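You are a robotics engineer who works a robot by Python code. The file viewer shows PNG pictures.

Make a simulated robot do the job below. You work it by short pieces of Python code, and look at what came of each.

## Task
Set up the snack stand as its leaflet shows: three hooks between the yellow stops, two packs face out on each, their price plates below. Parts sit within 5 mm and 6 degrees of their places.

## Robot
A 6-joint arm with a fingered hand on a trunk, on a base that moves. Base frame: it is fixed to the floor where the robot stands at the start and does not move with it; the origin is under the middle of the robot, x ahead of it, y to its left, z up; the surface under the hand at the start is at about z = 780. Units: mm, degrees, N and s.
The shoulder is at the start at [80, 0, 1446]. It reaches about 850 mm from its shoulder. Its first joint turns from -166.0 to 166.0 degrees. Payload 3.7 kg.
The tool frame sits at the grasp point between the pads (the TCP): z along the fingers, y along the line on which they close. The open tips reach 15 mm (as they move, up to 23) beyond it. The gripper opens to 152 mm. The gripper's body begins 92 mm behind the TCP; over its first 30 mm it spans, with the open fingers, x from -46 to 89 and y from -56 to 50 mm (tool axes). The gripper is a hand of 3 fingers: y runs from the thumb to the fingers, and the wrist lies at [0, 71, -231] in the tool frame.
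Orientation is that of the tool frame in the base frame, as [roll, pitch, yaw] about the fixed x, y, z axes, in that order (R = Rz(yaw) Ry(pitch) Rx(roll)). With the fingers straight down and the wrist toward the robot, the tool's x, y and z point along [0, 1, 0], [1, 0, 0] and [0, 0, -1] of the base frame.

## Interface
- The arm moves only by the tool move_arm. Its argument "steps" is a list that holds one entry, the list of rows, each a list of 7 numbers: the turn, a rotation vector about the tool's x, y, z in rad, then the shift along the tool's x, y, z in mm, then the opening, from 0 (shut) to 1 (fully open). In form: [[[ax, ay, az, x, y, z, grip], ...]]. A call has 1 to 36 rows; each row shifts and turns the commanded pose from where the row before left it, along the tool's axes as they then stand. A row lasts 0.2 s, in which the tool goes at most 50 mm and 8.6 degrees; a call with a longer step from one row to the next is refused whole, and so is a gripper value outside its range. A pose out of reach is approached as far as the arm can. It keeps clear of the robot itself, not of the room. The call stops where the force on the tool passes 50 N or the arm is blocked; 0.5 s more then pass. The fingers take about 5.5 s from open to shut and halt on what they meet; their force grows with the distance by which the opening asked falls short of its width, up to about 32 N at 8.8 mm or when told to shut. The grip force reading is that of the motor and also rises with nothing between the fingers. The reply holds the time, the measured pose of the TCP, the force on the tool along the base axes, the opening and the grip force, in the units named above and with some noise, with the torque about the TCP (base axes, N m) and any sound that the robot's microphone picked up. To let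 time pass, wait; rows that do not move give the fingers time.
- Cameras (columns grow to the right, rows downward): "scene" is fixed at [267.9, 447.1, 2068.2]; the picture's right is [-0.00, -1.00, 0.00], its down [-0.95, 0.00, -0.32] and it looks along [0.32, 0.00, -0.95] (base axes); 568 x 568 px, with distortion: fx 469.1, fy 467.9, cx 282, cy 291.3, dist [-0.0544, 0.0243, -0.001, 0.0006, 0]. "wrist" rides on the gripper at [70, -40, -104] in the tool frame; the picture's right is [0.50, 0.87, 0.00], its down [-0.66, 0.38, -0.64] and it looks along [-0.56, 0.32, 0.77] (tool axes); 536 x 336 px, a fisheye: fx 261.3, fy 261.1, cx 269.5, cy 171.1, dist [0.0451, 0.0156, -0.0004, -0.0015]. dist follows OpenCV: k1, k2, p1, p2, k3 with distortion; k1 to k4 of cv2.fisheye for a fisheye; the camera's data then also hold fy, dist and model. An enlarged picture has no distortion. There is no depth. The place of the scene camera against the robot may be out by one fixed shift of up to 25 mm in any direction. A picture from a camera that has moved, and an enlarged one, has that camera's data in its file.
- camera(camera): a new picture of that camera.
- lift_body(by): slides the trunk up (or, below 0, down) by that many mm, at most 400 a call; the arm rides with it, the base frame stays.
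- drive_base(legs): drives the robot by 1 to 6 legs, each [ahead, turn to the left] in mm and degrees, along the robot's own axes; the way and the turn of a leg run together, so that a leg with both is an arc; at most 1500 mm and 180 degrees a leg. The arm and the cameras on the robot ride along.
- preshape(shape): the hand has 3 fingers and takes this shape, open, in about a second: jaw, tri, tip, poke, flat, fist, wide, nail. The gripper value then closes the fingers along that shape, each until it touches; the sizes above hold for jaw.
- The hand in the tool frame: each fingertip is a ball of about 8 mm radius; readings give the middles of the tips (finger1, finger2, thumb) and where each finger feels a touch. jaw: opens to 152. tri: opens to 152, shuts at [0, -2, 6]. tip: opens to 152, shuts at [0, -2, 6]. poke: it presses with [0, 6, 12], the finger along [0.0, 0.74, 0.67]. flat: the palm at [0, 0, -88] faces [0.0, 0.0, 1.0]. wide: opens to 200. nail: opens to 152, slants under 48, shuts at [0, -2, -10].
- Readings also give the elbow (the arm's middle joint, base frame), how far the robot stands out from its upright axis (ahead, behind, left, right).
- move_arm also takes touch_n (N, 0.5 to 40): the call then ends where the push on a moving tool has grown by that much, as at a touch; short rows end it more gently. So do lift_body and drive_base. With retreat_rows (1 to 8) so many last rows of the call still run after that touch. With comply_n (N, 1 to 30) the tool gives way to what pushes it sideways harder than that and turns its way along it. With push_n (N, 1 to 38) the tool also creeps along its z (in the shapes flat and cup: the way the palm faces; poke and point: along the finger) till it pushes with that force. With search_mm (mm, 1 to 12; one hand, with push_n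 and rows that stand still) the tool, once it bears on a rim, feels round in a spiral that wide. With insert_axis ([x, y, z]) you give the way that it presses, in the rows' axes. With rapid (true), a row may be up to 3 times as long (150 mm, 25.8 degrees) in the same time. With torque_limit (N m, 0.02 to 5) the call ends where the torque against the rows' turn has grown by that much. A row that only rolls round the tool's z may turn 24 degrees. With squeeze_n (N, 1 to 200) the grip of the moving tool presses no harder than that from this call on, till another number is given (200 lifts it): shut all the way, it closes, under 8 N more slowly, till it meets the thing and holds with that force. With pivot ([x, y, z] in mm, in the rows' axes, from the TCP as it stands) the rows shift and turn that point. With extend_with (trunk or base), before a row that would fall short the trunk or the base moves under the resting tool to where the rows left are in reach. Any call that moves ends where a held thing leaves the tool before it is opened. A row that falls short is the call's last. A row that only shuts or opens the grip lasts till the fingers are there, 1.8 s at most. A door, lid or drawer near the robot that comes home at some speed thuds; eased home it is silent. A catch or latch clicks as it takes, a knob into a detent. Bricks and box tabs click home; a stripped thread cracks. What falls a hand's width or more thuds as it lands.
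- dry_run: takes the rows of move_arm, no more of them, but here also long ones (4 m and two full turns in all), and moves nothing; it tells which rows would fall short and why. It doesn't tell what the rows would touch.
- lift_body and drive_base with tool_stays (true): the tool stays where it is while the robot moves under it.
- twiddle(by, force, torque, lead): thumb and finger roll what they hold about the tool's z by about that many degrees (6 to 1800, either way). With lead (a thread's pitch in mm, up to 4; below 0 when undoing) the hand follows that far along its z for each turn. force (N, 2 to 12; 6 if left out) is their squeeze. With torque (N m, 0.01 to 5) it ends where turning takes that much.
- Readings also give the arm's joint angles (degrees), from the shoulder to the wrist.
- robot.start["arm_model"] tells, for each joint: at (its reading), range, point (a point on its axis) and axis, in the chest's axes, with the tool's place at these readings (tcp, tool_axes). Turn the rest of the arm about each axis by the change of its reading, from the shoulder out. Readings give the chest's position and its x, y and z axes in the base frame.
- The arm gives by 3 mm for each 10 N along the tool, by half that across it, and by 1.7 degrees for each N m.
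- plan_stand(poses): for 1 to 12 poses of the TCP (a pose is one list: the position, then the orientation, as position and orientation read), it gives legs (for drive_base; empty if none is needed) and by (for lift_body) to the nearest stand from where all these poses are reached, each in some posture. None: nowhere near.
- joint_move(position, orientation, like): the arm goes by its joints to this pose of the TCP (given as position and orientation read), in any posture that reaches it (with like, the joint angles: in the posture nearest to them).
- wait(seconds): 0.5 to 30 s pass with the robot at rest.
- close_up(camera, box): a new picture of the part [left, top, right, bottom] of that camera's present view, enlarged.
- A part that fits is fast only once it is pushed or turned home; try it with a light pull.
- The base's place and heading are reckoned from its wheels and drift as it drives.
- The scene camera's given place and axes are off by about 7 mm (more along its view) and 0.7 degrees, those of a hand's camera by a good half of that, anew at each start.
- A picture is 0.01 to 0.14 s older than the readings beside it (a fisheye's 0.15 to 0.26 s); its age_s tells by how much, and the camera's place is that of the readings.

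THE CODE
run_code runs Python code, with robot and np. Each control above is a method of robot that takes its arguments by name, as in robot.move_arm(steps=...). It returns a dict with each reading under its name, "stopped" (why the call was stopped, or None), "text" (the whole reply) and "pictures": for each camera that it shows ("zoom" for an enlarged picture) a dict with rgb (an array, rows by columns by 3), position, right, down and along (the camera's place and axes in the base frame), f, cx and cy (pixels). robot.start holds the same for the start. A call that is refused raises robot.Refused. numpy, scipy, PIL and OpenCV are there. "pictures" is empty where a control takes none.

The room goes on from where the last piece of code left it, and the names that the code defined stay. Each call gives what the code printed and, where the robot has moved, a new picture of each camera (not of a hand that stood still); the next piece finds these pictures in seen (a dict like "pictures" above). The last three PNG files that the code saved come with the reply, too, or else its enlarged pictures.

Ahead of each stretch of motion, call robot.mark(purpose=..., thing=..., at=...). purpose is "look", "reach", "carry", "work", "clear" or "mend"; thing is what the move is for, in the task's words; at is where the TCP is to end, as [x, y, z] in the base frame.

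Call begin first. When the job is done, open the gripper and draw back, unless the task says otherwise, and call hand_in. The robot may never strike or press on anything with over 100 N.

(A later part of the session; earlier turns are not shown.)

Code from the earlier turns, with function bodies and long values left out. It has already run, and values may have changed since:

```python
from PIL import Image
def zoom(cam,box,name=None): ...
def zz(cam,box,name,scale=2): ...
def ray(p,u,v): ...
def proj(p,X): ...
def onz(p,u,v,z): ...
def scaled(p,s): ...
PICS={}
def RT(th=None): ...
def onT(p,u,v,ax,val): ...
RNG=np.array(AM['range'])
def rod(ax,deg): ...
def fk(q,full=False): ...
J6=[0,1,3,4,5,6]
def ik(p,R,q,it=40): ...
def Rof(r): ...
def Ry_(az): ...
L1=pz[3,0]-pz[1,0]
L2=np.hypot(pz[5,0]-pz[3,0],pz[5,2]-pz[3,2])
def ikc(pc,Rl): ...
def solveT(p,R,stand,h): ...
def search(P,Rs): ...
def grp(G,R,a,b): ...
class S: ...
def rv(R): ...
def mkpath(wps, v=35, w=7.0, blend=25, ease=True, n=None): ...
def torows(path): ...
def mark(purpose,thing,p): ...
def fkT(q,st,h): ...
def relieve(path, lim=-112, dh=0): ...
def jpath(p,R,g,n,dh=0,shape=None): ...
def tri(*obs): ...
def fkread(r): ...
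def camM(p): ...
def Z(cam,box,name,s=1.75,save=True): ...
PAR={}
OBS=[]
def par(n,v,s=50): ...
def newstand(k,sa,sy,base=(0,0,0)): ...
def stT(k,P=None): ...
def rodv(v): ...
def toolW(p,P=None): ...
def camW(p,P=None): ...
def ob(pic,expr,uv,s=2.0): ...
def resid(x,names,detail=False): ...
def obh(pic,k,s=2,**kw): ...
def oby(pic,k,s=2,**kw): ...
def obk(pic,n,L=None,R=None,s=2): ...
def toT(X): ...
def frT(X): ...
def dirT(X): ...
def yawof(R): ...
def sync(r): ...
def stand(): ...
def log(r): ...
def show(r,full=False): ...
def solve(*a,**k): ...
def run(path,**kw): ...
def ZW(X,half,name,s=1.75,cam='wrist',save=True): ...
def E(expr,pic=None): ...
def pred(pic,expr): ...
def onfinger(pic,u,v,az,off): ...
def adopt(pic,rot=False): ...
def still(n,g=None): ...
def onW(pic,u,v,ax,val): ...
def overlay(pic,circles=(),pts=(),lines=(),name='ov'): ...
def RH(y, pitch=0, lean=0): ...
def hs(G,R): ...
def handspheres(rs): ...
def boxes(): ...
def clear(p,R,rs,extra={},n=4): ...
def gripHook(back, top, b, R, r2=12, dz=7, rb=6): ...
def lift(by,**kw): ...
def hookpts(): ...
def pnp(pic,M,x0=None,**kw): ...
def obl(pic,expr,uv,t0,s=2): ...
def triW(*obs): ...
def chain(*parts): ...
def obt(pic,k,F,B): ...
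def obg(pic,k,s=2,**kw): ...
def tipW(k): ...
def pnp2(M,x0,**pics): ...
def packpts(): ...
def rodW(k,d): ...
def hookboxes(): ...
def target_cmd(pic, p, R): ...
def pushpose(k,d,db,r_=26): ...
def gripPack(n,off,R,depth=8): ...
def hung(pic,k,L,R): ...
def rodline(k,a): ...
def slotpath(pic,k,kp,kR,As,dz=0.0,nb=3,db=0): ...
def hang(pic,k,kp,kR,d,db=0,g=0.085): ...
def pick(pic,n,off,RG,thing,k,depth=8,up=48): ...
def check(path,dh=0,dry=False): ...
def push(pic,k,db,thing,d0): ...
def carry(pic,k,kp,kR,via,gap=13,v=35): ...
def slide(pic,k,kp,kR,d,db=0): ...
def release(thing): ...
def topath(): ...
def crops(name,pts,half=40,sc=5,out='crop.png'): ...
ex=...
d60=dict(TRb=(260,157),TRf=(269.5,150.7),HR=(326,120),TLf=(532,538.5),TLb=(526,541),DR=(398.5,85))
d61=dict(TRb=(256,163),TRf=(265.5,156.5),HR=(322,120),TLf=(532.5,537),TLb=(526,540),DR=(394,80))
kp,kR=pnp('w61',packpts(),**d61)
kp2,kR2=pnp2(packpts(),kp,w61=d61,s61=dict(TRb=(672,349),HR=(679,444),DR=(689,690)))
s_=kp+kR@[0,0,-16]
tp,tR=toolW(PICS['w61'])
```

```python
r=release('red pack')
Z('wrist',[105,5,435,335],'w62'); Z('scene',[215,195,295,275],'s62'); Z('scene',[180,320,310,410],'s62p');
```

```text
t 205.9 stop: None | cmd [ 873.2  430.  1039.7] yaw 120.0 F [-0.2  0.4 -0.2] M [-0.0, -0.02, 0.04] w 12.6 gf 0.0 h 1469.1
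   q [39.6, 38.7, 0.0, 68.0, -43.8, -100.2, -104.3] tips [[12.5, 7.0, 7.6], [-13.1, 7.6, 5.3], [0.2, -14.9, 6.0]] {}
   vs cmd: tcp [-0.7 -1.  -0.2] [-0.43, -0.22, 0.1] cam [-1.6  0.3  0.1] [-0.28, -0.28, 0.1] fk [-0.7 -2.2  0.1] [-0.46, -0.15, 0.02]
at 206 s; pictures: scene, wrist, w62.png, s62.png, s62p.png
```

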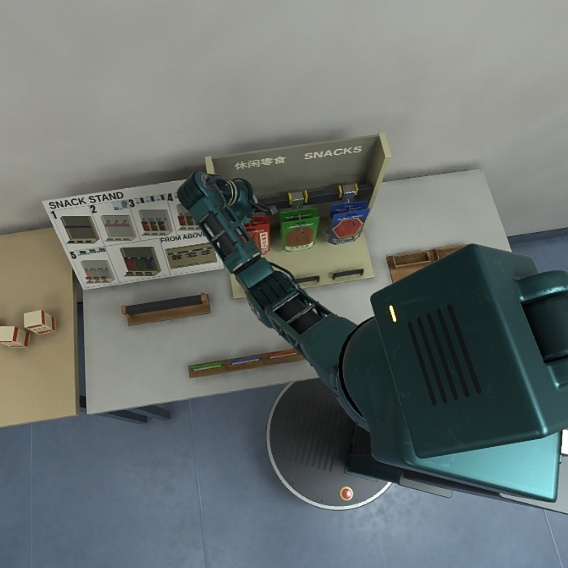

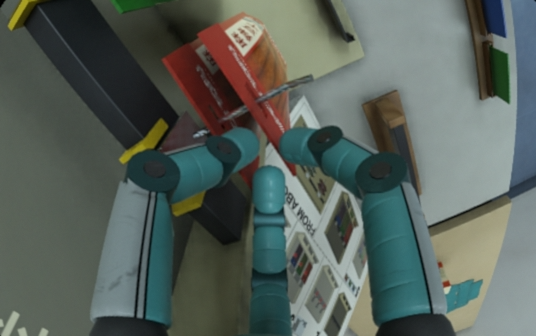

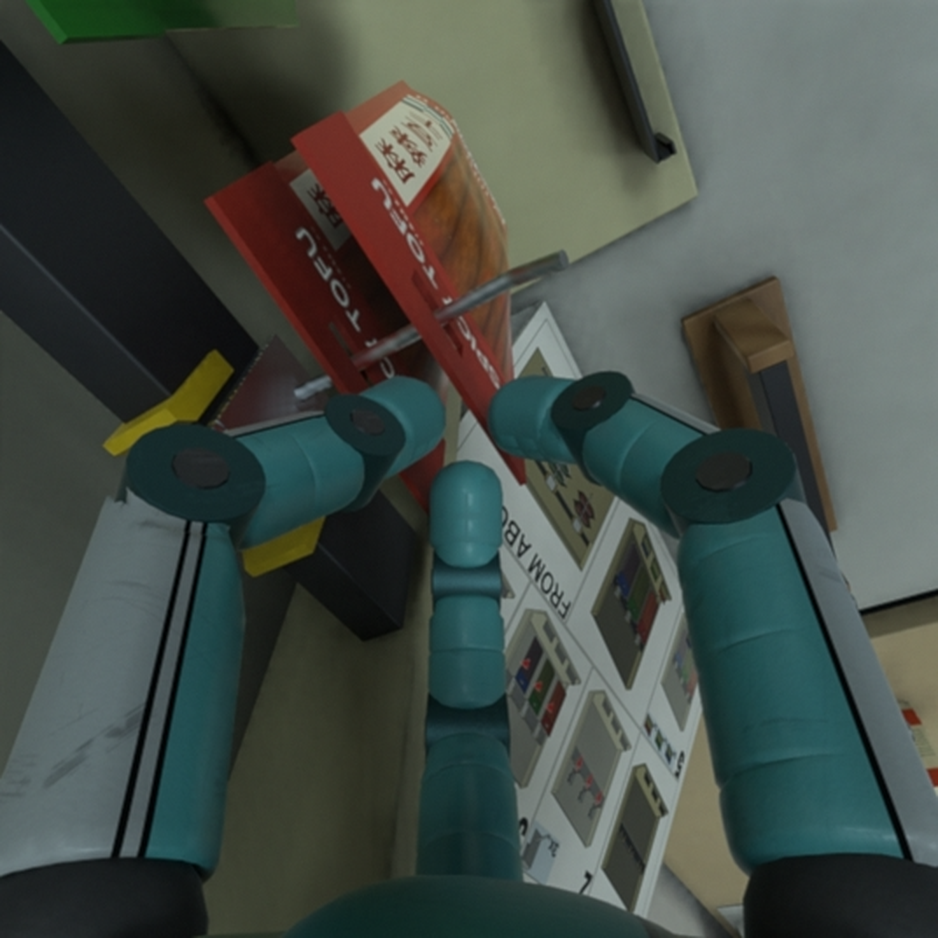

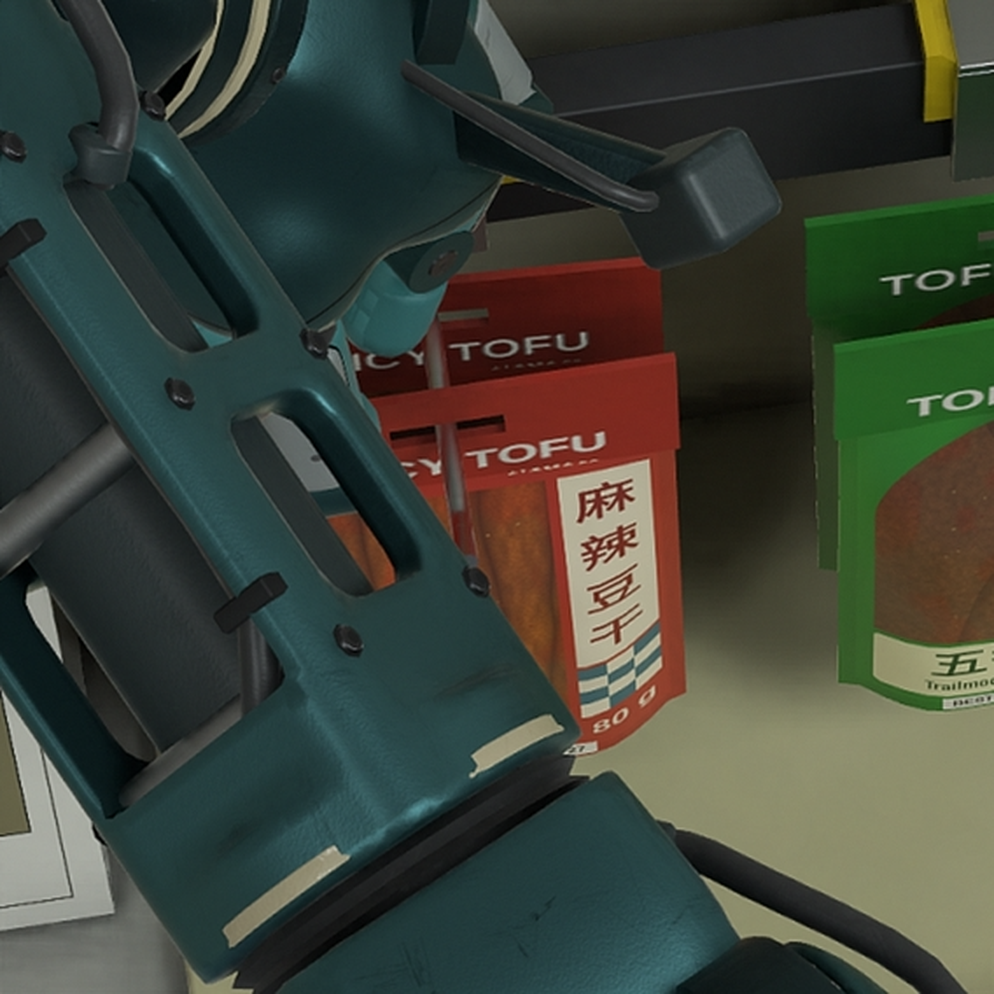

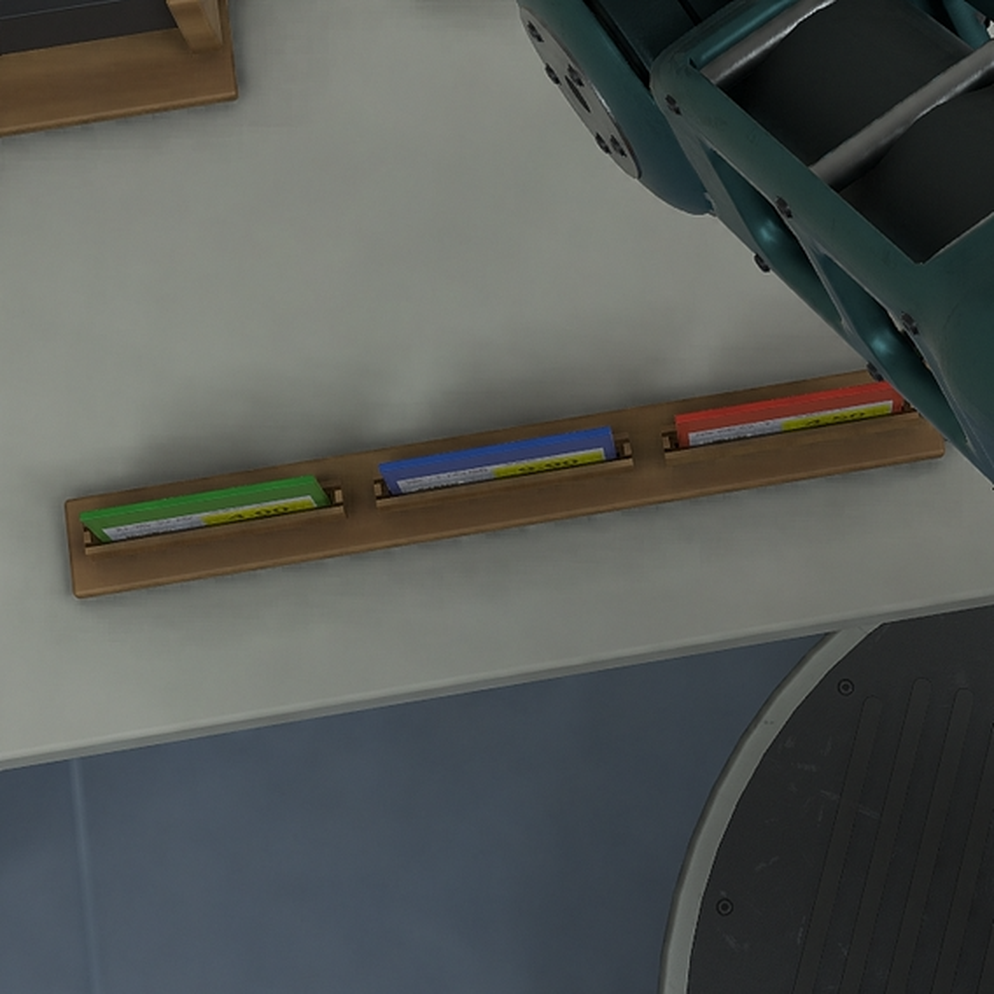

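```python
st,h=stand(); print(st,h,RNG.tolist())
g=PAR
def packboxes():
    B=hookboxes()
    for k in range(3):
        b=PAR['gb%d'%k]; B['pack%d'%k]=([853,b-48,856],[905,b+48,985]); B['card%d'%k]=([863,b-48,985],[895,b+48,1021])
    return B
for hh in (1469,1420,1380,1340,1300):
  for y,pt_ in ((120,0),(120,2)):
    R=RH(y,pt_,0); o=[]
    for nm,K,k in (('red',0,2),('blue',1,0),('green',2,1)):
        for p in ([g['pa']+5,g['pb%d'%K]+12,838],[g['pa']+5,g['pb%d'%K]+12,885],[781,g['sb']+(k-1)*130+12,890],[781,g['sb']+(k-1)*130+12,840]):
            m,q,d=solveT(p,R,st,hh); o.append(round(float(m),1))
    print(hh,y,pt_,o)
for off in (0,12,20):
  for pt_ in (0,2):
    for z in (890,870,843): print(off,pt_,z,clear(np.array([781,g['gb2']+off,z]),RH(120,pt_,0),(15,15,15),packboxes(),3))
Z('scene',[115,235,175,285],'leaf6');Z('scene',[235,262,295,312],'hold2')
```

```text
(np.float64(352.1260607049954), np.float64(202.7768238534227), np.float64(66.18184940056206)) 1469.1 [[-164.0, 164.0], [-66.0, 124.0], [0.0, 0.0], [2.0, 147.0], [-164.0, 164.0], [-115.0, 55.0], [-172.0, 172.0]]
1469 120 0 [18.2, 10.3, 26.5, 16.4, 11.0, 2.4, 46.3, 33.1, 14.0, 3.5, 34.6, 32.3]
1469 120 2 [18.6, 10.8, 27.1, 18.4, 11.1, 2.6, 47.9, 35.3, 13.8, 3.5, 35.8, 34.4]
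1420 120 0 [10.0, 2.2, 18.1, 26.7, 2.1, -5.9, 37.2, 46.5, 3.1, -5.6, 26.2, 34.8]
1420 120 2 [10.4, 2.8, 18.9, 27.3, 2.3, -5.5, 38.8, 48.1, 3.1, -5.4, 27.5, 36.0]
1380 120 0 [3.3, -4.5, 11.8, 19.7, -4.7, -12.2, 30.0, 39.1, -4.4, -12.2, 19.6, 27.9]
1380 120 2 [3.9, -3.8, 12.7, 20.5, -4.4, -11.8, 31.6, 40.6, -4.2, -11.9, 20.9, 29.2]
1340 120 0 [-3.3, -11.0, 5.9, 13.3, -11.1, -18.1, 23.0, 31.8, -11.1, -18.1, 13.2, 21.2]
1340 120 2 [-2.6, -10.2, 6.8, 14.2, -10.7, -17.6, 24.4, 33.4, -10.8, -17.7, 14.4, 22.5]
1300 120 0 [-9.8, -17.1, 0.4, 7.4, -17.1, -23.4, 16.0, 24.7, -17.1, -23.3, 6.9, 14.8]
1300 120 2 [-9.1, -16.3, 1.4, 8.3, -16.6, -22.7, 17.3, 26.2, -16.7, -22.8, 8.1, 16.0]
0 0 890 [('tip2', (8.6, 'body')), ('rod2', (20.6, 'body')), ('pack2', (28.1, 'body'))]
0 0 870 [('tip2', (8.7, 'body')), ('rod2', (20.5, 'body')), ('pack2', (27.5, 'body'))]
0 0 843 [('tip2', (13.5, 'wrist')), ('rod2', (24.5, 'wrist')), ('pack2', (27.5, 'body'))]
0 2 890 [('tip2', (12.8, 'body')), ('rod2', (24.8, 'body')), ('pack2', (31.8, 'body'))]
0 2 870 [('tip2', (13.3, 'body')), ('rod2', (25.2, 'body')), ('pack2', (31.1, 'body'))]
0 2 843 [('tip2', (18.4, 'wrist')), ('rod2', (29.5, 'wrist')), ('pack2', (31.1, 'body'))]
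12 0 890 [('tip2', (8.8, 'body')), ('rod2', (20.6, 'body')), ('pack2', (28.1, 'body'))]
12 0 870 [('tip2', (8.8, 'body')), ('rod2', (20.6, 'body')), ('pack2', (27.5, 'body'))]
12 0 843 [('tip2', (14.4, 'wrist')), ('rod2', (25.3, 'wrist')), ('pack2', (27.5, 'body'))]
12 2 890 [('tip2', (12.9, 'body')), ('rod2', (24.9, 'body')), ('pack2', (31.8, 'body'))]
12 2 870 [('tip2', (13.4, 'body')), ('rod2', (25.3, 'body')), ('pack2', (31.1, 'body'))]
12 2 843 [('tip2', (19.2, 'wrist')), ('rod2', (30.3, 'wrist')), ('pack2', (31.1, 'body'))]
20 0 890 [('tip2', (11.8, 'body')), ('rod2', (22.7, 'body')), ('pack2', (28.1, 'body'))]
20 0 870 [('tip2', (11.8, 'body')), ('rod2', (22.6, 'body')), ('pack2', (27.5, 'body'))]
20 0 843 [('tip2', (16.4, 'wrist')), ('rod2', (27.0, 'wrist')), ('pack2', (27.5, 'body'))]
20 2 890 [('tip2', (15.5, 'body')), ('rod2', (26.7, 'body')), ('pack2', (31.8, 'body'))]
20 2 870 [('tip2', (15.9, 'body')), ('rod2', (27.0, 'body')), ('pack2', (31.1, 'body'))]
20 2 843 [('tip2', (21.0, 'wrist')), ('pack2', (31.1, 'body')), ('rod2', (31.8, 'wrist'))]
at 206 s; pictures: leaf6.png, hold2.png
```

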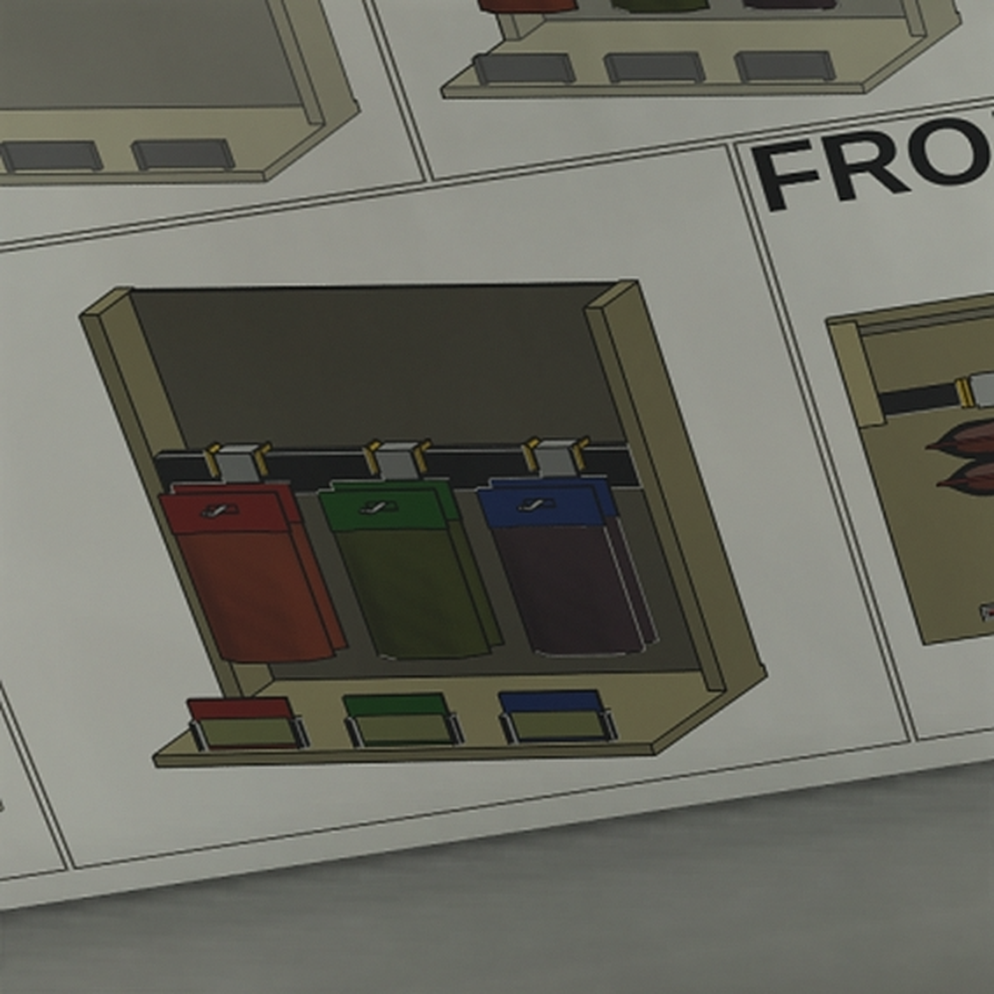

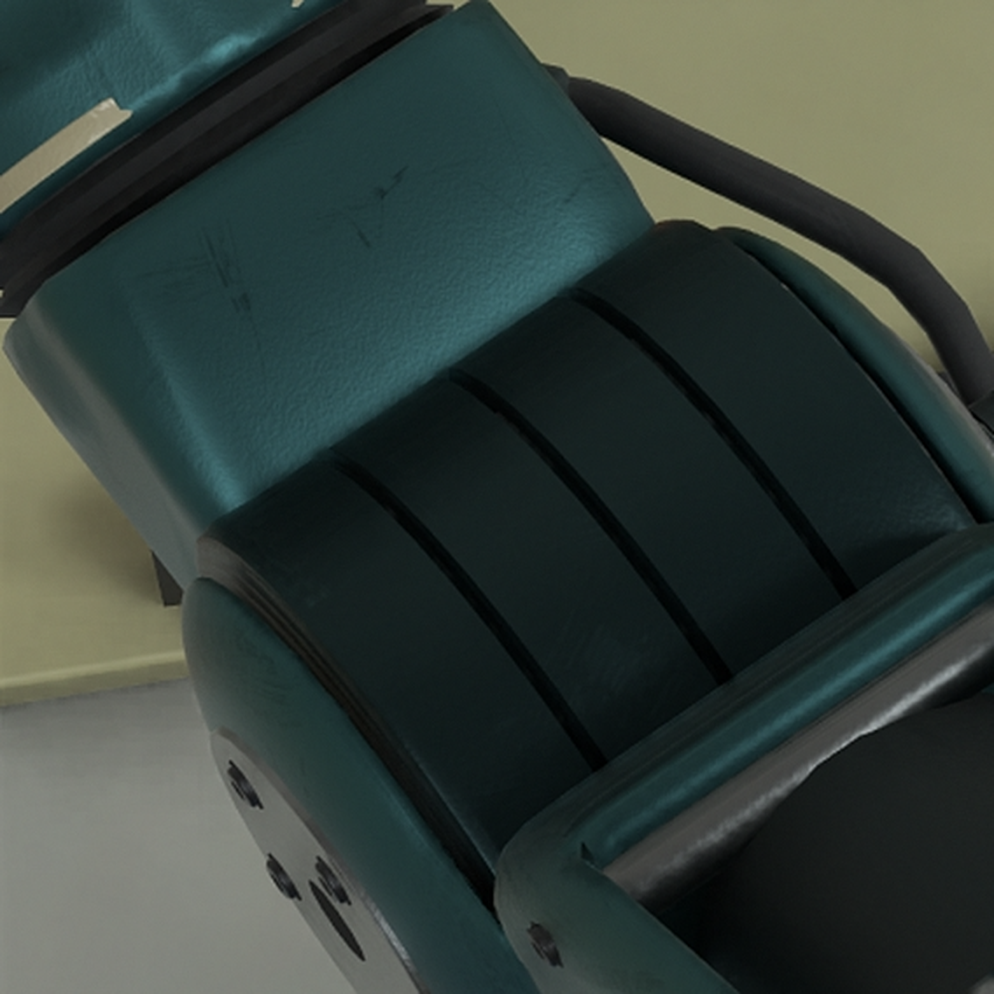

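```python
RP=RH(120,1.5,0); OFF=15
def gripPlate(K,R=RP,off=OFF,depth=7): return E('(pa+pt/2+3.4,pb%d+%f,pz-%f)'%(K,off,depth))-R[:,2]*5.8
def pathclear(path,n=3):
    B=packboxes(); res={}
    for i,(p,R,g_) in enumerate(path):
        rr=np.interp(g_,[0,.083,.2,.26],[7,15,23,28])
        for bn,(d,nm) in clear(p,R,(rr,)*3,B,6):
            if d<res.get(bn,(1e9,))[0]: res[bn]=(d,nm,i)
    return sorted(res.items(),key=lambda t:t[1][0])[:n]
gp=gripPlate(0); print(gp)
path=mkpath([(S.cp+[-45,-3,5],None,0.083),([770,420,1020],None,0.12),(gp+[25,2,65],RP,0.2),(gp+[0,0,30],RP,0.2)],v=35,blend=40)
check(path); print(pathclear(path,5))
print([ (np.round(p).astype(int).tolist(), round(float(solveT(p,R,st,h)[0]),1)) for p,R,g_ in path])
```

```text
[575.3 384.5 839.2]
rows 12 min margin -796.5 at row 0 [  39.    36.5    0.  -794.5 -125.2  -55.6   47.5] last [  17.5  -11.9    0.  -763.9 -129.8  -54.2   79. ] 434
Traceback (most recent call last):
  File "code116", line 12, in <module>
    check(path); print(pathclear(path,5))
    ~~~~~^^^^^^
  File "code84", line 7, in check
    assert o[i][0]>0.3,'joint limit'
           ^^^^^^^^^^^
AssertionError: joint limit
at 206 s; pictures: none, as the robot has not moved
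```

```python
print(st,h,stand(),L1,L2,J6)
```

```text
(np.float64(352.1260607049954), np.float64(202.7768238534227), np.float64(66.18184940056206)) 1469.1 ((np.float64(352.1260607049954), np.float64(202.7768238534227), np.float64(66.18184940056206)), np.float64(1469.1)) 343.17773849609364 264.04940938448254 [0, 1, 3, 4, 5, 6]
at 206 s; pictures: none, as the robot has not moved
```

```python
import linecache
src=''.join(linecache.getlines(ikc.__code__.co_filename))
print([l for l in src.split('\n') if 'OFF' in l])
```

```text
['_,Rz0,pz,az_=fk([0,84.1,0,5.85,0,0,0],True); WOFF=Rz0.T@(pz[5]-fk([0,84.1,0,5.85,0,0,0])[0]); print(WOFF)', 'L1=pz[3,0]-pz[1,0]; L2=np.hypot(pz[5,0]-pz[3,0],pz[5,2]-pz[3,2]); OFF=np.arctan2(pz[5,2]-pz[3,2],pz[5,0]-pz[3,0])', '    w=pc+Rl@WOFF-[79.9,0,0]; az=np.arctan2(w[1],w[0]); d=np.linalg.norm(w); el=np.arcsin(w[2]/d)', '    up=el-np.arctan2(L2*np.sin(g),L1+L2*np.cos(g)); fp=up+g-OFF']
at 206 s; pictures: none, as the robot has not moved
```

```python
_,_r,_pz,_az=fk([0,84.1,0,5.85,0,0,0],True); OFF=np.arctan2(_pz[5,2]-_pz[3,2],_pz[5,0]-_pz[3,0]); print(OFF,solveT(S.cp,S.cR,st,h),S.r['joint angles'])
def gripPlate(K,R=RP,off=15,depth=7): return E('(pa+pt/2+3.4,pb%d+%f,pz-%f)'%(K,off,depth))-R[:,2]*5.8
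gp=gripPlate(0)
path=mkpath([(S.cp+[-45,-3,5],None,0.083),([770,420,1020],None,0.12),(gp+[25,2,65],RP,0.2),(gp+[0,0,30],RP,0.2)],v=35,blend=40)
print([ (np.round(p).astype(int).tolist(), round(float(solveT(p,R,st,h)[0]),1)) for p,R,g_ in path])
check(path); print(pathclear(path,5))
```

```text
-0.1341350099983394 (np.float64(14.787595894669977), array([  39.6,   38.9,    0. ,   67.7,  -43.3, -100.2, -104.1]), np.float64(541.9587295363024)) [39.6, 38.7, 0.0, 68.0, -43.8, -100.2, -104.3]
[([859, 429, 1041], 12.5), ([832, 427, 1042], 8.7), ([800, 424, 1033], 6.2), ([769, 419, 1018], 4.9), ([740, 414, 1000], 4.8), ([712, 409, 980], 5.2), ([684, 403, 961], 6.0), ([656, 397, 942], 7.1), ([627, 392, 923], 8.3), ([600, 387, 902], 9.9), ([583, 385, 880], 11.8), ([575, 385, 869], 12.9)]
rows 12 min margin 4.8 at row 4 [  32.9   15.6    0.    99.1  -45.6 -110.2 -105.1] last [  17.5  -11.9    0.   103.2  -39.6 -102.1  -75.7] 434
[('card2', (6.8, 'f150.2', 0)), ('postL', (16.7, 'f150.0', 0)), ('tip2', (18.3, 'f-90.2', 1)), ('rod2', (22.4, 'f-90.2', 0)), ('head2', (29.9, 'f-90.2', 0))]
at 206 s; pictures: none, as the robot has not moved
```

```python
path=mkpath([(S.cp+[-45,-3,9],None,0.083),([770,420,1020],None,0.12),(gp+[25,2,65],RP,0.2),(gp+[0,0,30],RP,0.2)],v=35,blend=40)
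check(path,dry=True)
mark('reach','red price plate',gp)
r=run(path)
Z('scene',[215,185,325,265],'s63',1.75); Z('scene',[235,262,295,312],'s63h'); Z('wrist',[105,5,435,335],'w63');
```

```text
rows 12 min margin 4.8 at row 4 [  33.    15.8    0.    98.9  -45.6 -110.2 -105.2] last [  17.5  -11.9    0.   103.2  -39.6 -102.1  -75.7] 434
every row is in reach
t 208.7 stop: None | cmd [575.3 384.5 869.2] yaw 120.0 F [ 0.  -0.3 -0.2] M [0.0, 0.01, 0.01] w 28.8 gf 0.1 h 1469.1
   q [17.2, -12.6, 0.0, 103.2, -39.9, -101.7, -75.1] tips [[20.9, 12.4, 7.1], [-20.2, 12.1, 6.2], [-0.1, -23.4, 6.0]] {}
   vs cmd: tcp [-2.2 -2.7 -2.1] [-0.15, -0.44, 0.17] cam [-2.4 -2.5 -1.9] [-0.19, -0.36, 0.09] fk [-2.8 -3.4 -2.2] [-0.25, -0.26, 0.12]
at 209 s; pictures: scene, wrist, s63.png, s63h.png, w63.png
```

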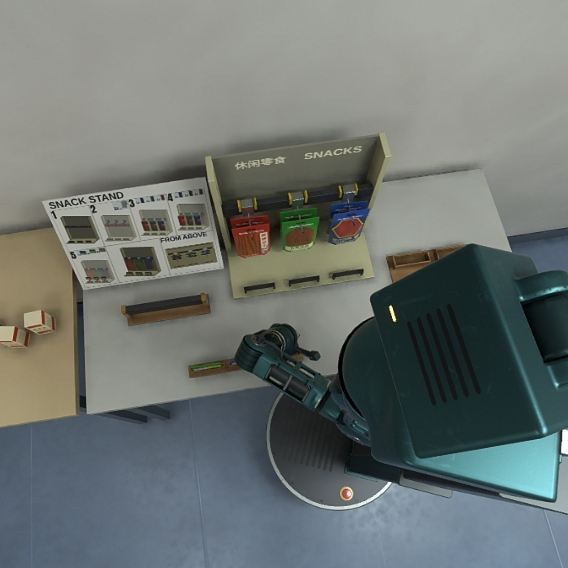

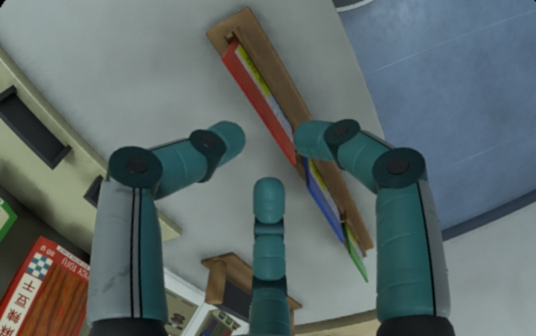

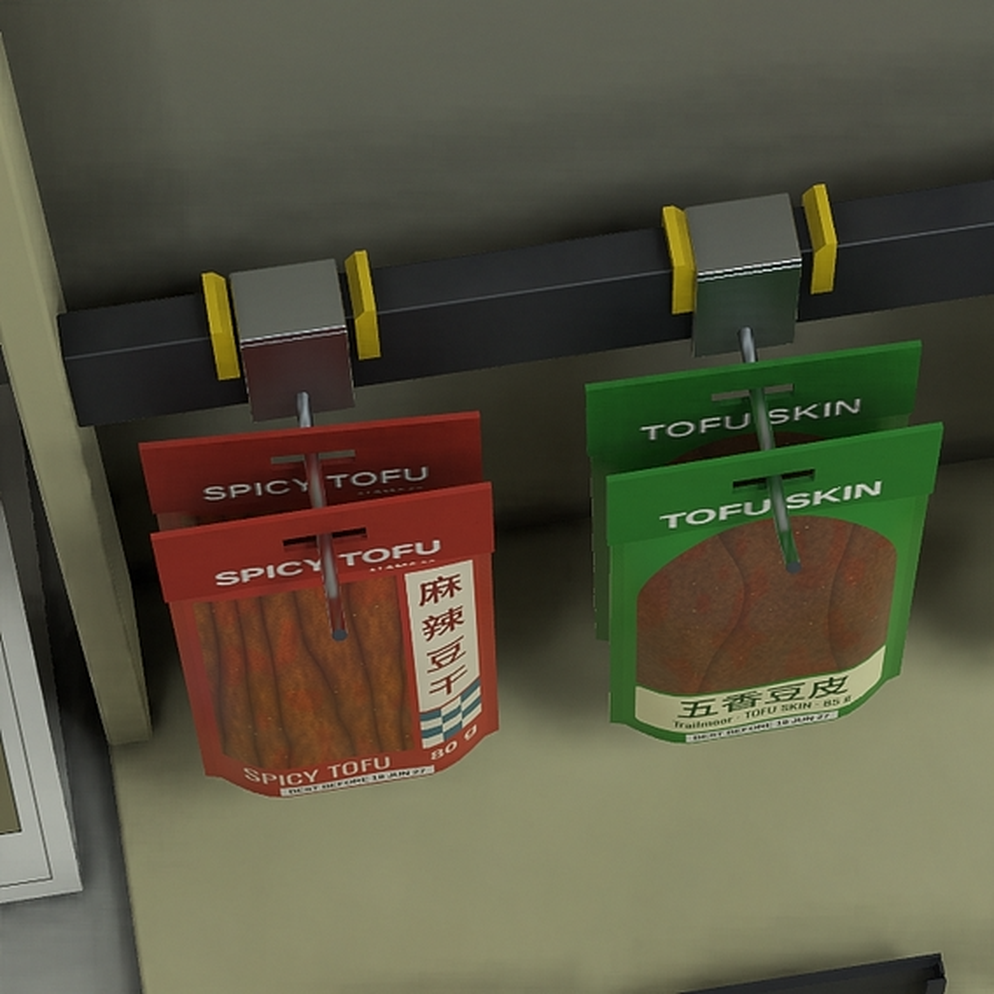

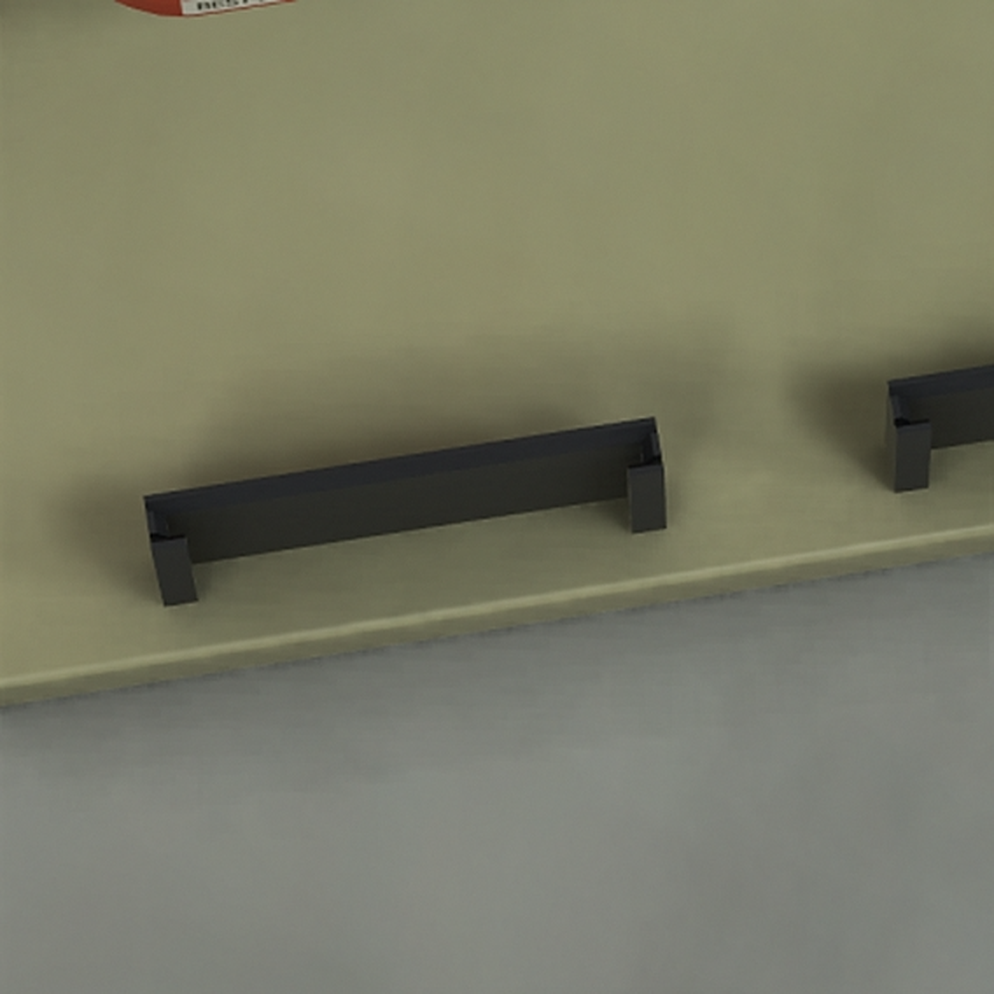

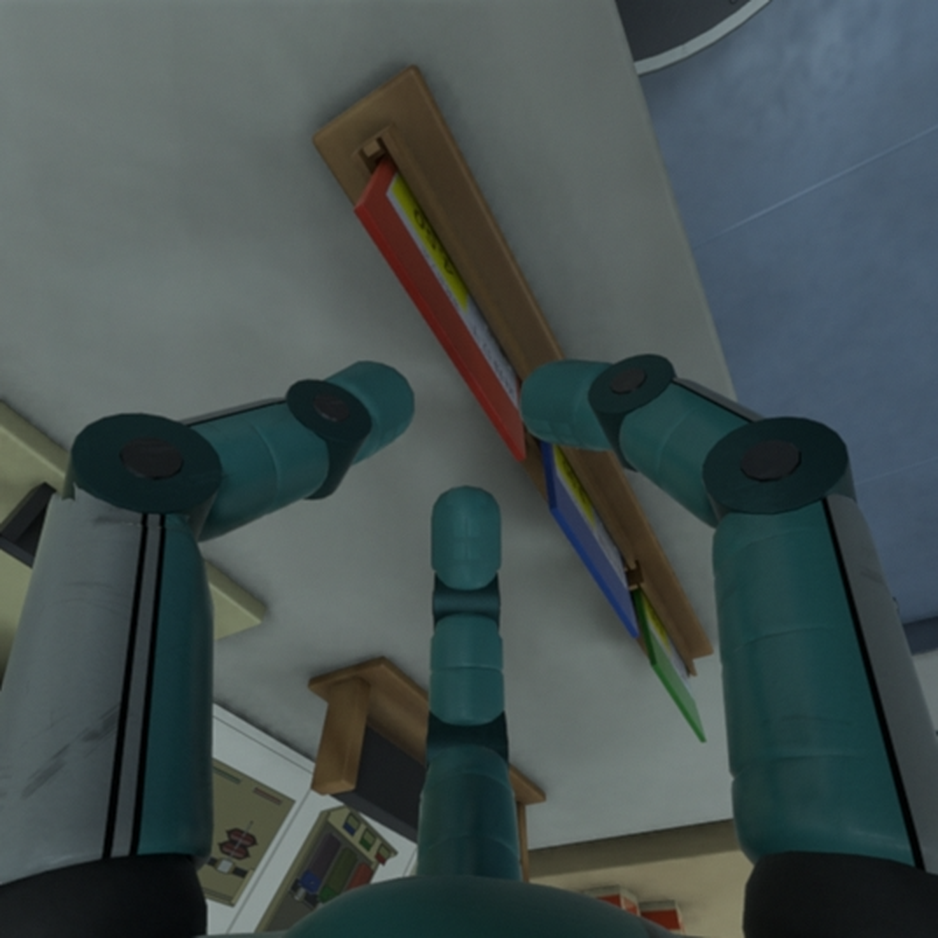

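```python
hung('s63',2,(139,443),(480,411)); hung('s63',2,(151,533),(491,481)); hung('s63',1,(585,383),(921,340)); hung('s63',1,(607,475),(943,422))
for e in ['(pa,pb0-pw,pz)','(pa+pt,pb0-pw,pz)','(pa,pb0+pw,pz)','(pa+pt,pb0+pw,pz)','(qa,qR,qz)','(qa+qd,qR,qz)','(qa,qL,qz)','(pa+pt,pb1-pw,pz)','(pa+pt,pb1+pw,pz)','(pa+pt,pb2+pw,pz)','(sf,sb+sw,sz)','(ca,cb,cz)']: print(e,pred('w63',e))
for e in ['(oa+od,sb+yp+ow,oz)','(oa,sb+yp+ow,oz)','(oa+od,sb+yp-ow,oz)','(oa,sb+yp-ow,oz)','(oa,sb+yp+ow,sz)','(oa,sb+yp-ow,sz)']: print(e,pred('s63h',e))
for uv in [(165,605.5),(197,601),(192,565),(627,496),(633,533),(667,528)]: print(uv,onW('s63h',*uv,2,PAR['sz']))
crops('w63',[(360,207),(522,455),(415,68),(316,140),(637,635),(703,738)],half=30,sc=6)
im=PICS['s63h']['rgb'].astype(float); im=np.clip((im/90)**.8*255,0,255).astype('uint8')
Image.fromarray(np.hstack([im[480:620,120:230],im[405:545,590:700]])).resize((1100,700),Image.BICUBIC).save('hold.png')
```

```text
hook 2 from face 18.5 side -0.1 yaw -3.3 width 96.3
hook 2 from face 43.9 side 0.2 yaw 0.3 width 96.1
hook 1 from face 18.4 side 3.0 yaw -1.2 width 96.3
hook 1 from face 46.5 side 1.7 yaw 0.6 width 96.1
(pa,pb0-pw,pz) [356.  213.3]
(pa+pt,pb0-pw,pz) [346.1 219.7]
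(pa,pb0+pw,pz) [522.6 467.9]
(pa+pt,pb0+pw,pz) [514.5 471.2]
(qa,qR,qz) [409.3  70.8]
(qa+qd,qR,qz) [303.9 146.3]
(qa,qL,qz) [715.4 660.4]
(pa+pt,pb1-pw,pz) [547.  519.8]
(pa+pt,pb1+pw,pz) [632.  646.7]
(pa+pt,pb2+pw,pz) [701.4 750.5]
(sf,sb+sw,sz) [259.1 631. ]
(ca,cb,cz) [381.1 667.8]
(oa+od,sb+yp+ow,oz) [144.3 495.5]
(oa,sb+yp+ow,oz) [151.9 546.8]
(oa+od,sb+yp-ow,oz) [654.7 416.6]
(oa,sb+yp-ow,oz) [663.4 467.5]
(oa,sb+yp+ow,sz) [165.1 604.4]
(oa,sb+yp-ow,sz) [665.8 526.7]
(165, 605.5) [772.4 449.2 791.6]
(197, 601) [772.3 443.6 791.6]
(192, 565) [779.1 443.5 791.6]
(627, 496) [779.4 366.  791.6]
(633, 533) [772.3 366.  791.6]
(667, 528) [772.3 359.9 791.6]
at 209 s; pictures: crop.png, hold.png
```

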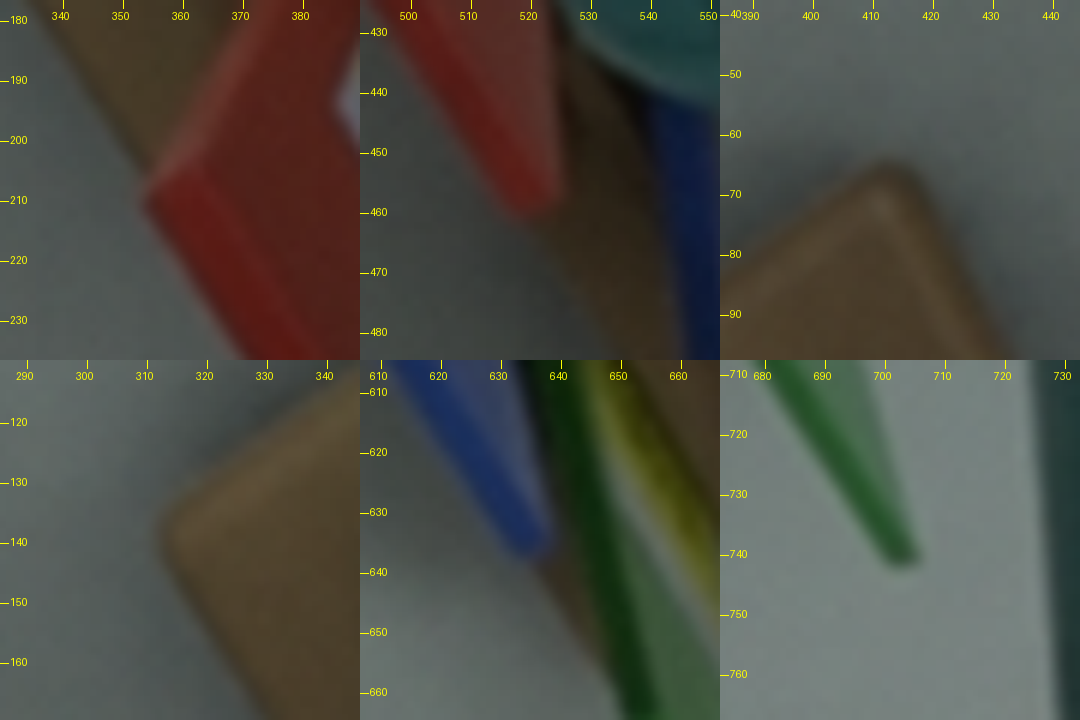

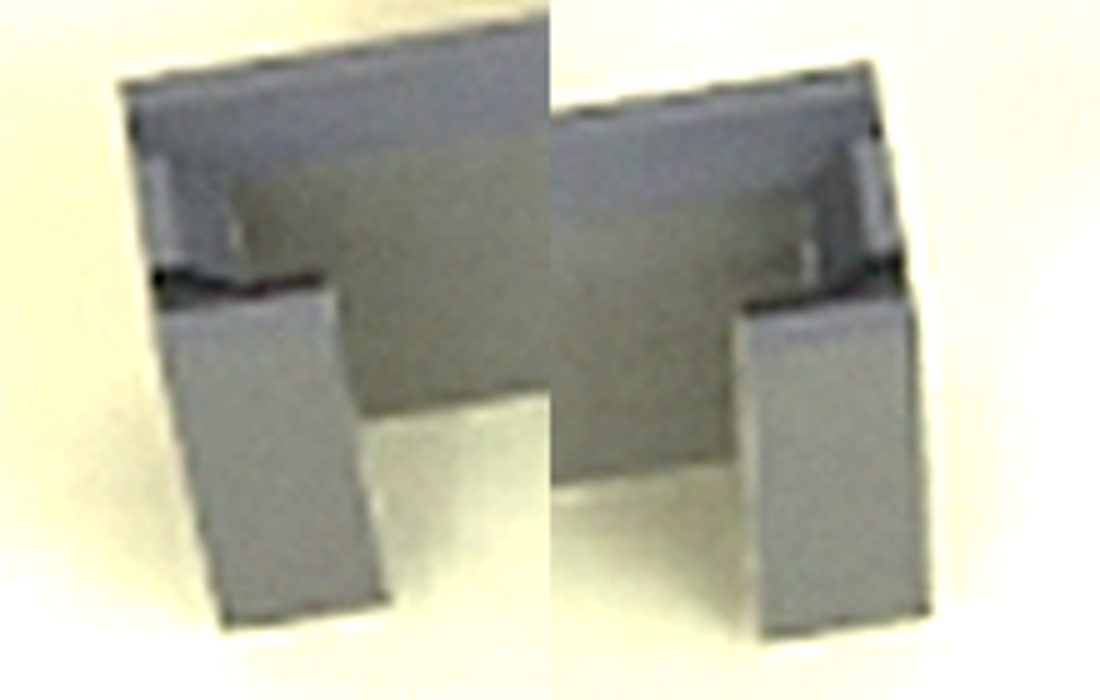

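```python
for e,uv in [('(pa,pb0-pw,pz)',(362.5,204)),('(pa+pt,pb0-pw,pz)',(352.5,210)),('(pa,pb0+pw,pz)',(526,458.5)),('(pa+pt,pb0+pw,pz)',(518.5,462)),('(pa+pt,pb1+pw,pz)',(633,638.5)),('(pa,pb1+pw,pz)',(639,636.5)),('(pa+pt,pb2+pw,pz)',(701,743)),('(pa,pb2+pw,pz)',(706.5,741.5))]: ob('w63',e,uv,1.5)
for e,uv in [('(qa,qR,qz)',(413.5,63)),('(qa+qd,qR,qz)',(310.5,137.5)),('(pa+pt,pb1-pw,pz)',(549.5,510)),('(sf,sb+sw,sz)',(263,622)),('(ca,cb,cz)',(383,659))]: ob('w63',e,uv,3)
solve(('pa','pb','pt','pz','pw','q'))
tp,tR=toolW(PICS['w63']); print(tp,tp-S.cp,gripPlate(0))
```

```text
chi2 2354807.0 n 1240
pa=570.4(0.5), pt=2.71, pz=839.3(0.9), pw=40.97, pb0=369.5(0.6), pb1=474.7(0.6), pb2=579.9(0.6), qa=553.9(0.6), qd=35.6(0.3), qL=635.0(0.7), qR=314.3(0.6), qz=785.2(1.5)
  bad hold2 (sf,sb-sw,sz) [1371.   -67.8]
  bad hold1 (oa,sb+(0)*yp-ow,sz) [-5.8  4.9]
  bad hold1 (oa+od,sb+(0)*yp-ow,oz) [-5.4  3.6]
  bad hold2 (oa,sb+(-1)*yp+ow,sz) [1138.6  -54.2]
  bad hold2 (oa,sb+(-1)*yp-ow,sz) [1299.3  -78.4]
  bad hold2 (oa+od,sb+(-1)*yp+ow,oz) [1141.5  -93.8]
  bad hold2 (oa+od,sb+(-1)*yp-ow,oz) [1306.7 -118.1]
  bad hold1 (oa,sb+yp-ow,oz) [-2.6  8. ]
  bad hold2 (oa,sb-yp-ow,oz) [1310.8  -97.4]
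  bad hold1 (oa,sb-ow,oz) [-5.4  7.7]
  bad hold2 (sf,sb-sw,tz) [1360.9  -52.5]
  bad hold1 (sf,sb+sw,tz) [-0.1  9.7]
  bad w4 (ha,hb1-hw,hz) [-3.1  5.1]
  bad w42 (sf,sb-sw,sz) [3.6 7.8]
[573.9 382.3 869.1] [-1.4 -2.  -0. ] [575.  384.5 838.1]
at 209 s; pictures: none, as the robot has not moved
```

```python
print(set(o[0] for o in OBS))
OBS[:]=[o for o in OBS if o[0] not in ('hold2','leaf6','tmpw')]
Z('scene',[320,255,380,300],'s63r')
solve(('pa','pb','pt','pz','pw','q','o','s','g'))
tp,tR=toolW(PICS['w63']); print(tp,tp-S.cp,gripPlate(0))
for e in ['(oa+od,sb-yp+ow,oz)','(oa,sb-yp+ow,oz)','(oa+od,sb-yp-ow,oz)','(oa,sb-yp-ow,oz)','(oa,sb-yp+ow,sz)','(oa,sb-yp-ow,sz)','(sf,sb-sw,sz)']: print(e,pred('s63r',e))
```

```text
{'s22', 's59', 's44', 'w42', 'w26', 's39', 'w51', 'w22', 'w50', 'w1', 'w8', 'hand0', 'w49', 'w56', 'w60', 'w33', 'w48', 'pB', 'w2b', 'w30', 'w37', 'w45', 'w52', 'w2', 'w4', 'w63', 'kB', 'pA', 'w15', 'w24', 'w3', 'w47', 's16', 'hold1', 'hold2', 'w9', 'kA', 'w27', 'w16', 'w61', 'w19', 'w6', 'w21', 's31', 'w57', 's33', 'w13', 'w44', 'w0', 'w32', 's27', 'w39', 'w40', 'sA', 'sB', 'w28', 'w12', 'w20', 'w25', 'w35', 's35', 'w36', 'w54', 'w5', 'w31', 'w59', 'w14', 'hB', 'w55', 'hA'}
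chi2 546.9 n 1226
sc0=-12.4(2.8), sc1=6.0(2.1), sc2=14.9(1.1), sc3=-0.03, sc4=-0.43, sc5=0.09, st0a=-3.8(2.4), st0b=6.7(1.2), st0y=-0.25, st1a=0.00, st1b=-0.00, st1y=-1.12, sa=911.2(0.6), sb=274.6(0.5), sw=209.79, sp=14.65, sz=791.3(0.8), stop=1180.6(1.0), sback=968.8(0.8), sf=762.5(0.6), oa=772.6(0.5), ow=44.51, oz=822.1(0.8), od=9.51, pa=570.7(0.5), pt=2.68, pz=839.7(0.9), pw=40.93, pb0=369.6(0.6), pb1=474.7(0.6), pb2=579.8(0.6), qa=553.9(0.6), qd=35.6(0.3), qL=634.8(0.7), qR=314.9(0.6), qz=787.4(1.4), ga=911.8(0.5), gz=1042.4(0.7), gb0=143.5(0.5), gy0=0.00, gb1=276.4(0.5), gy1=-0.02, gb2=405.3(0.5), gy2=-0.10
  bad w4 (ha,hb1-hw,hz) [-3.   5.2]
  bad w42 (sf,sb-sw,sz) [2.6 8.1]
  bad w52 (sf,sb-sw,sz) [3.2 7.6]
[574.3 382.5 869.4] [-1.  -2.   0.2] [575.3 384.6 838.5]
(oa+od,sb-yp+ow,oz) [216.2 424.8]
(oa,sb-yp+ow,oz) [227. 475.]
(oa+od,sb-yp-ow,oz) [714.3 347.8]
(oa,sb-yp-ow,oz) [726.2 397.7]
(oa,sb-yp+ow,sz) [208.8 536.9]
(oa,sb-yp-ow,sz) [697.6 461. ]
(sf,sb-sw,sz) [902.7 483.1]
at 209 s; pictures: s63r.png
```

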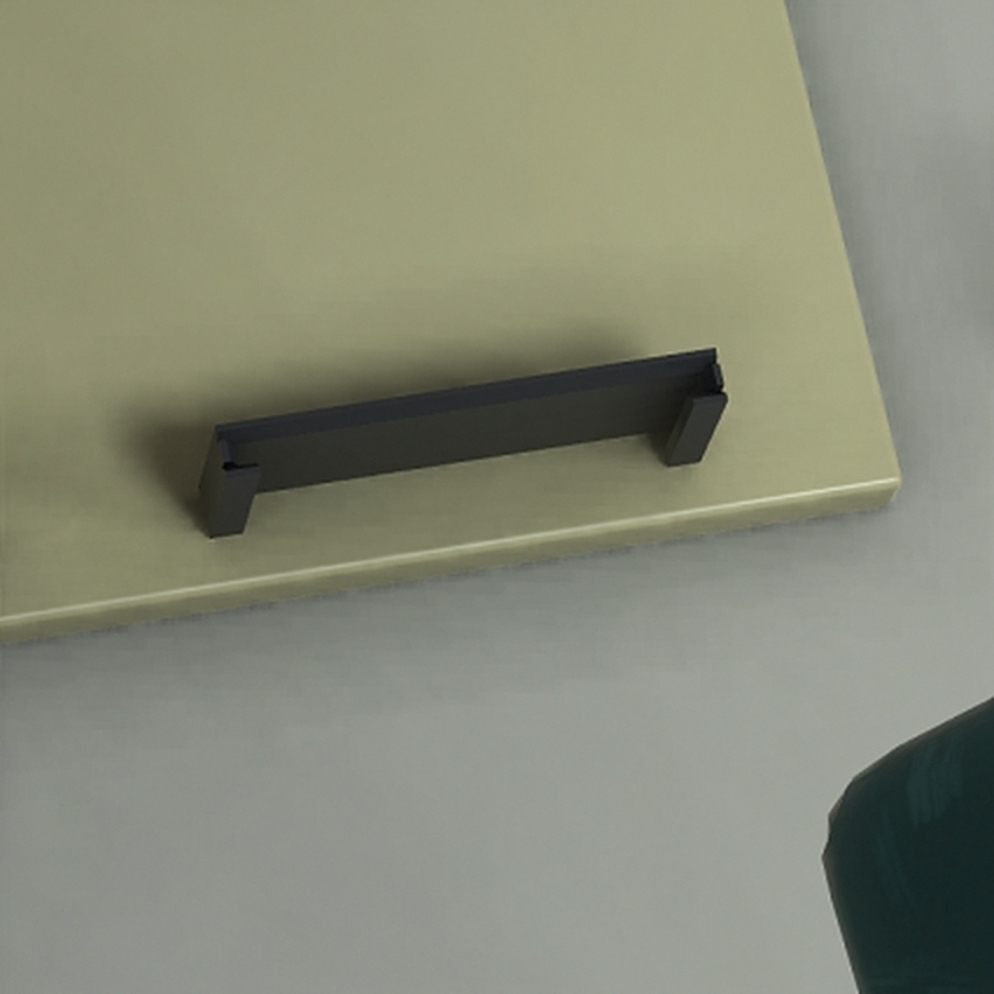

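```python
for e,uv in [('(oa+od,sb-yp+ow,oz)',(216.5,425)),('(oa+od,sb-yp-ow,oz)',(716,347.5)),('(oa,sb-yp+ow,sz)',(210,538)),('(oa,sb-yp-ow,sz)',(699.5,462)),('(sf,sb-sw,sz)',(902,482))]: ob('s63r',e,uv,2.5)
for e,uv in [('(oa+od,sb+yp+ow,oz)',(143.5,496)),('(oa+od,sb+yp-ow,oz)',(654.5,417)),('(oa,sb+yp+ow,sz)',(164.5,605.5)),('(oa,sb+yp-ow,sz)',(666.5,528))]: ob('s63h',e,uv,2.5)
solve(('pa','pb','pz','o'))
def slotW(k): return np.array([PAR['oa']+4.6,PAR['sb']+(k-1)*PAR['yp'],PAR['oz']])
def pickplate(pic,K,k,thing,via=None):
    p,R=target_cmd(pic,gripPlate(K),RP); print('move',p-S.cp)
    path=chain(lambda:mkpath([(p,R,None)],v=12),lambda:still(1),lambda:still(3,0.0)); check(path)
    r=run(path,squeeze_n=16)
    return r
def carryplate(k,thing,via=[],go=True):
    hv=slotW(k)*[1,1,0]+[3.4,15,886]
    path=chain(lambda:mkpath([(S.cp+[0,0,22],None,None)],n=3,ease=False),lambda:mkpath([(S.cp+[0,0,12],None,None)]+[(x,None,None) for x in via]+[(hv+[-22,0,10],None,None),(hv+[0,0,3],None,None)],v=35,blend=40),lambda:[(hv+[0,0,1],S.cR,0.0),(hv,S.cR,0.0)])
    check(path); print(pathclear(path))
    if not go: print([np.round(x[0]).astype(int).tolist() for x in path]); return
    mark('carry',thing,slotW(k)*[1,1,0]+[3.4,15,843])
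    return run(path)
r=pickplate('w63',0,2,'red price plate')
carryplate(2,'red price plate',go=False)
Z('wrist',[105,5,435,335],'w64');
```

```text
chi2 549.4 n 1244
oa=772.5(0.5), ow=44.55, oz=822.2(0.8), od=9.55, pa=570.7(0.5), pz=839.7(0.9), pb0=369.5(0.6), pb1=474.6(0.6), pb2=579.8(0.6)
  bad w4 (ha,hb1-hw,hz) [-3.   5.2]
  bad w42 (sf,sb-sw,sz) [2.5 8.2]
  bad w52 (sf,sb-sw,sz) [3.1 7.7]
move [  1.    2.  -30.9]
rows 9 min margin 13.5 at row 0 [  17.6  -11.8    0.   102.3  -39.5 -101.5  -75.3] last [ 17.8 -10.5   0.   95.3 -38.6 -97.2 -71.9] 462
t 212.7 stop: None | cmd [576.3 386.6 838.3] yaw 119.8 F [-0.7  0.6 -0.3] M [0.03, 0.03, 0.01] w 0.8 gf 16.0 h 1468.7
   q [18.3, -11.0, 0.0, 95.2, -38.9, -96.4, -72.1] tips [[8.8, 4.6, 6.8], [-6.2, 3.3, 4.7], [0.3, -7.3, 4.2]] {'mean force': [-0.15, -0.11, 0.39], 'touch': [[4.8, 2.5, 5.8], [-1.8, 3.0, 4.8], [0.6, -3.6, 5.1]]}
   vs cmd: tcp [-0.4 -2.7 -1.3] [-0.12, -0.1, 0.13] cam [-1.  -4.5 -1.9] [-0.19, -0.03, 0.24] fk [ 0.4 -3.2 -2.2] [-0.23, -0.09, 0.23]
rows 13 min margin 12.4 at row 3 [  18.3  -11.4    0.   103.5  -39.4 -102.6  -77. ] last [ 36.5  19.9   0.   68.1 -40.4 -87.8 -88.3] 541
[('tip2', (11.8, 'body', 10)), ('rod2', (23.4, 'body', 11)), ('pack2', (29.9, 'body', 12))]
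[[576, 387, 846], [576, 387, 853], [576, 387, 860], [579, 387, 872], [605, 392, 876], [639, 398, 880], [673, 404, 885], [707, 410, 889], [740, 416, 894], [767, 420, 893], [780, 420, 889], [780, 420, 887], [780, 420, 886]]
at 213 s; pictures: scene, wrist, w64.png
```

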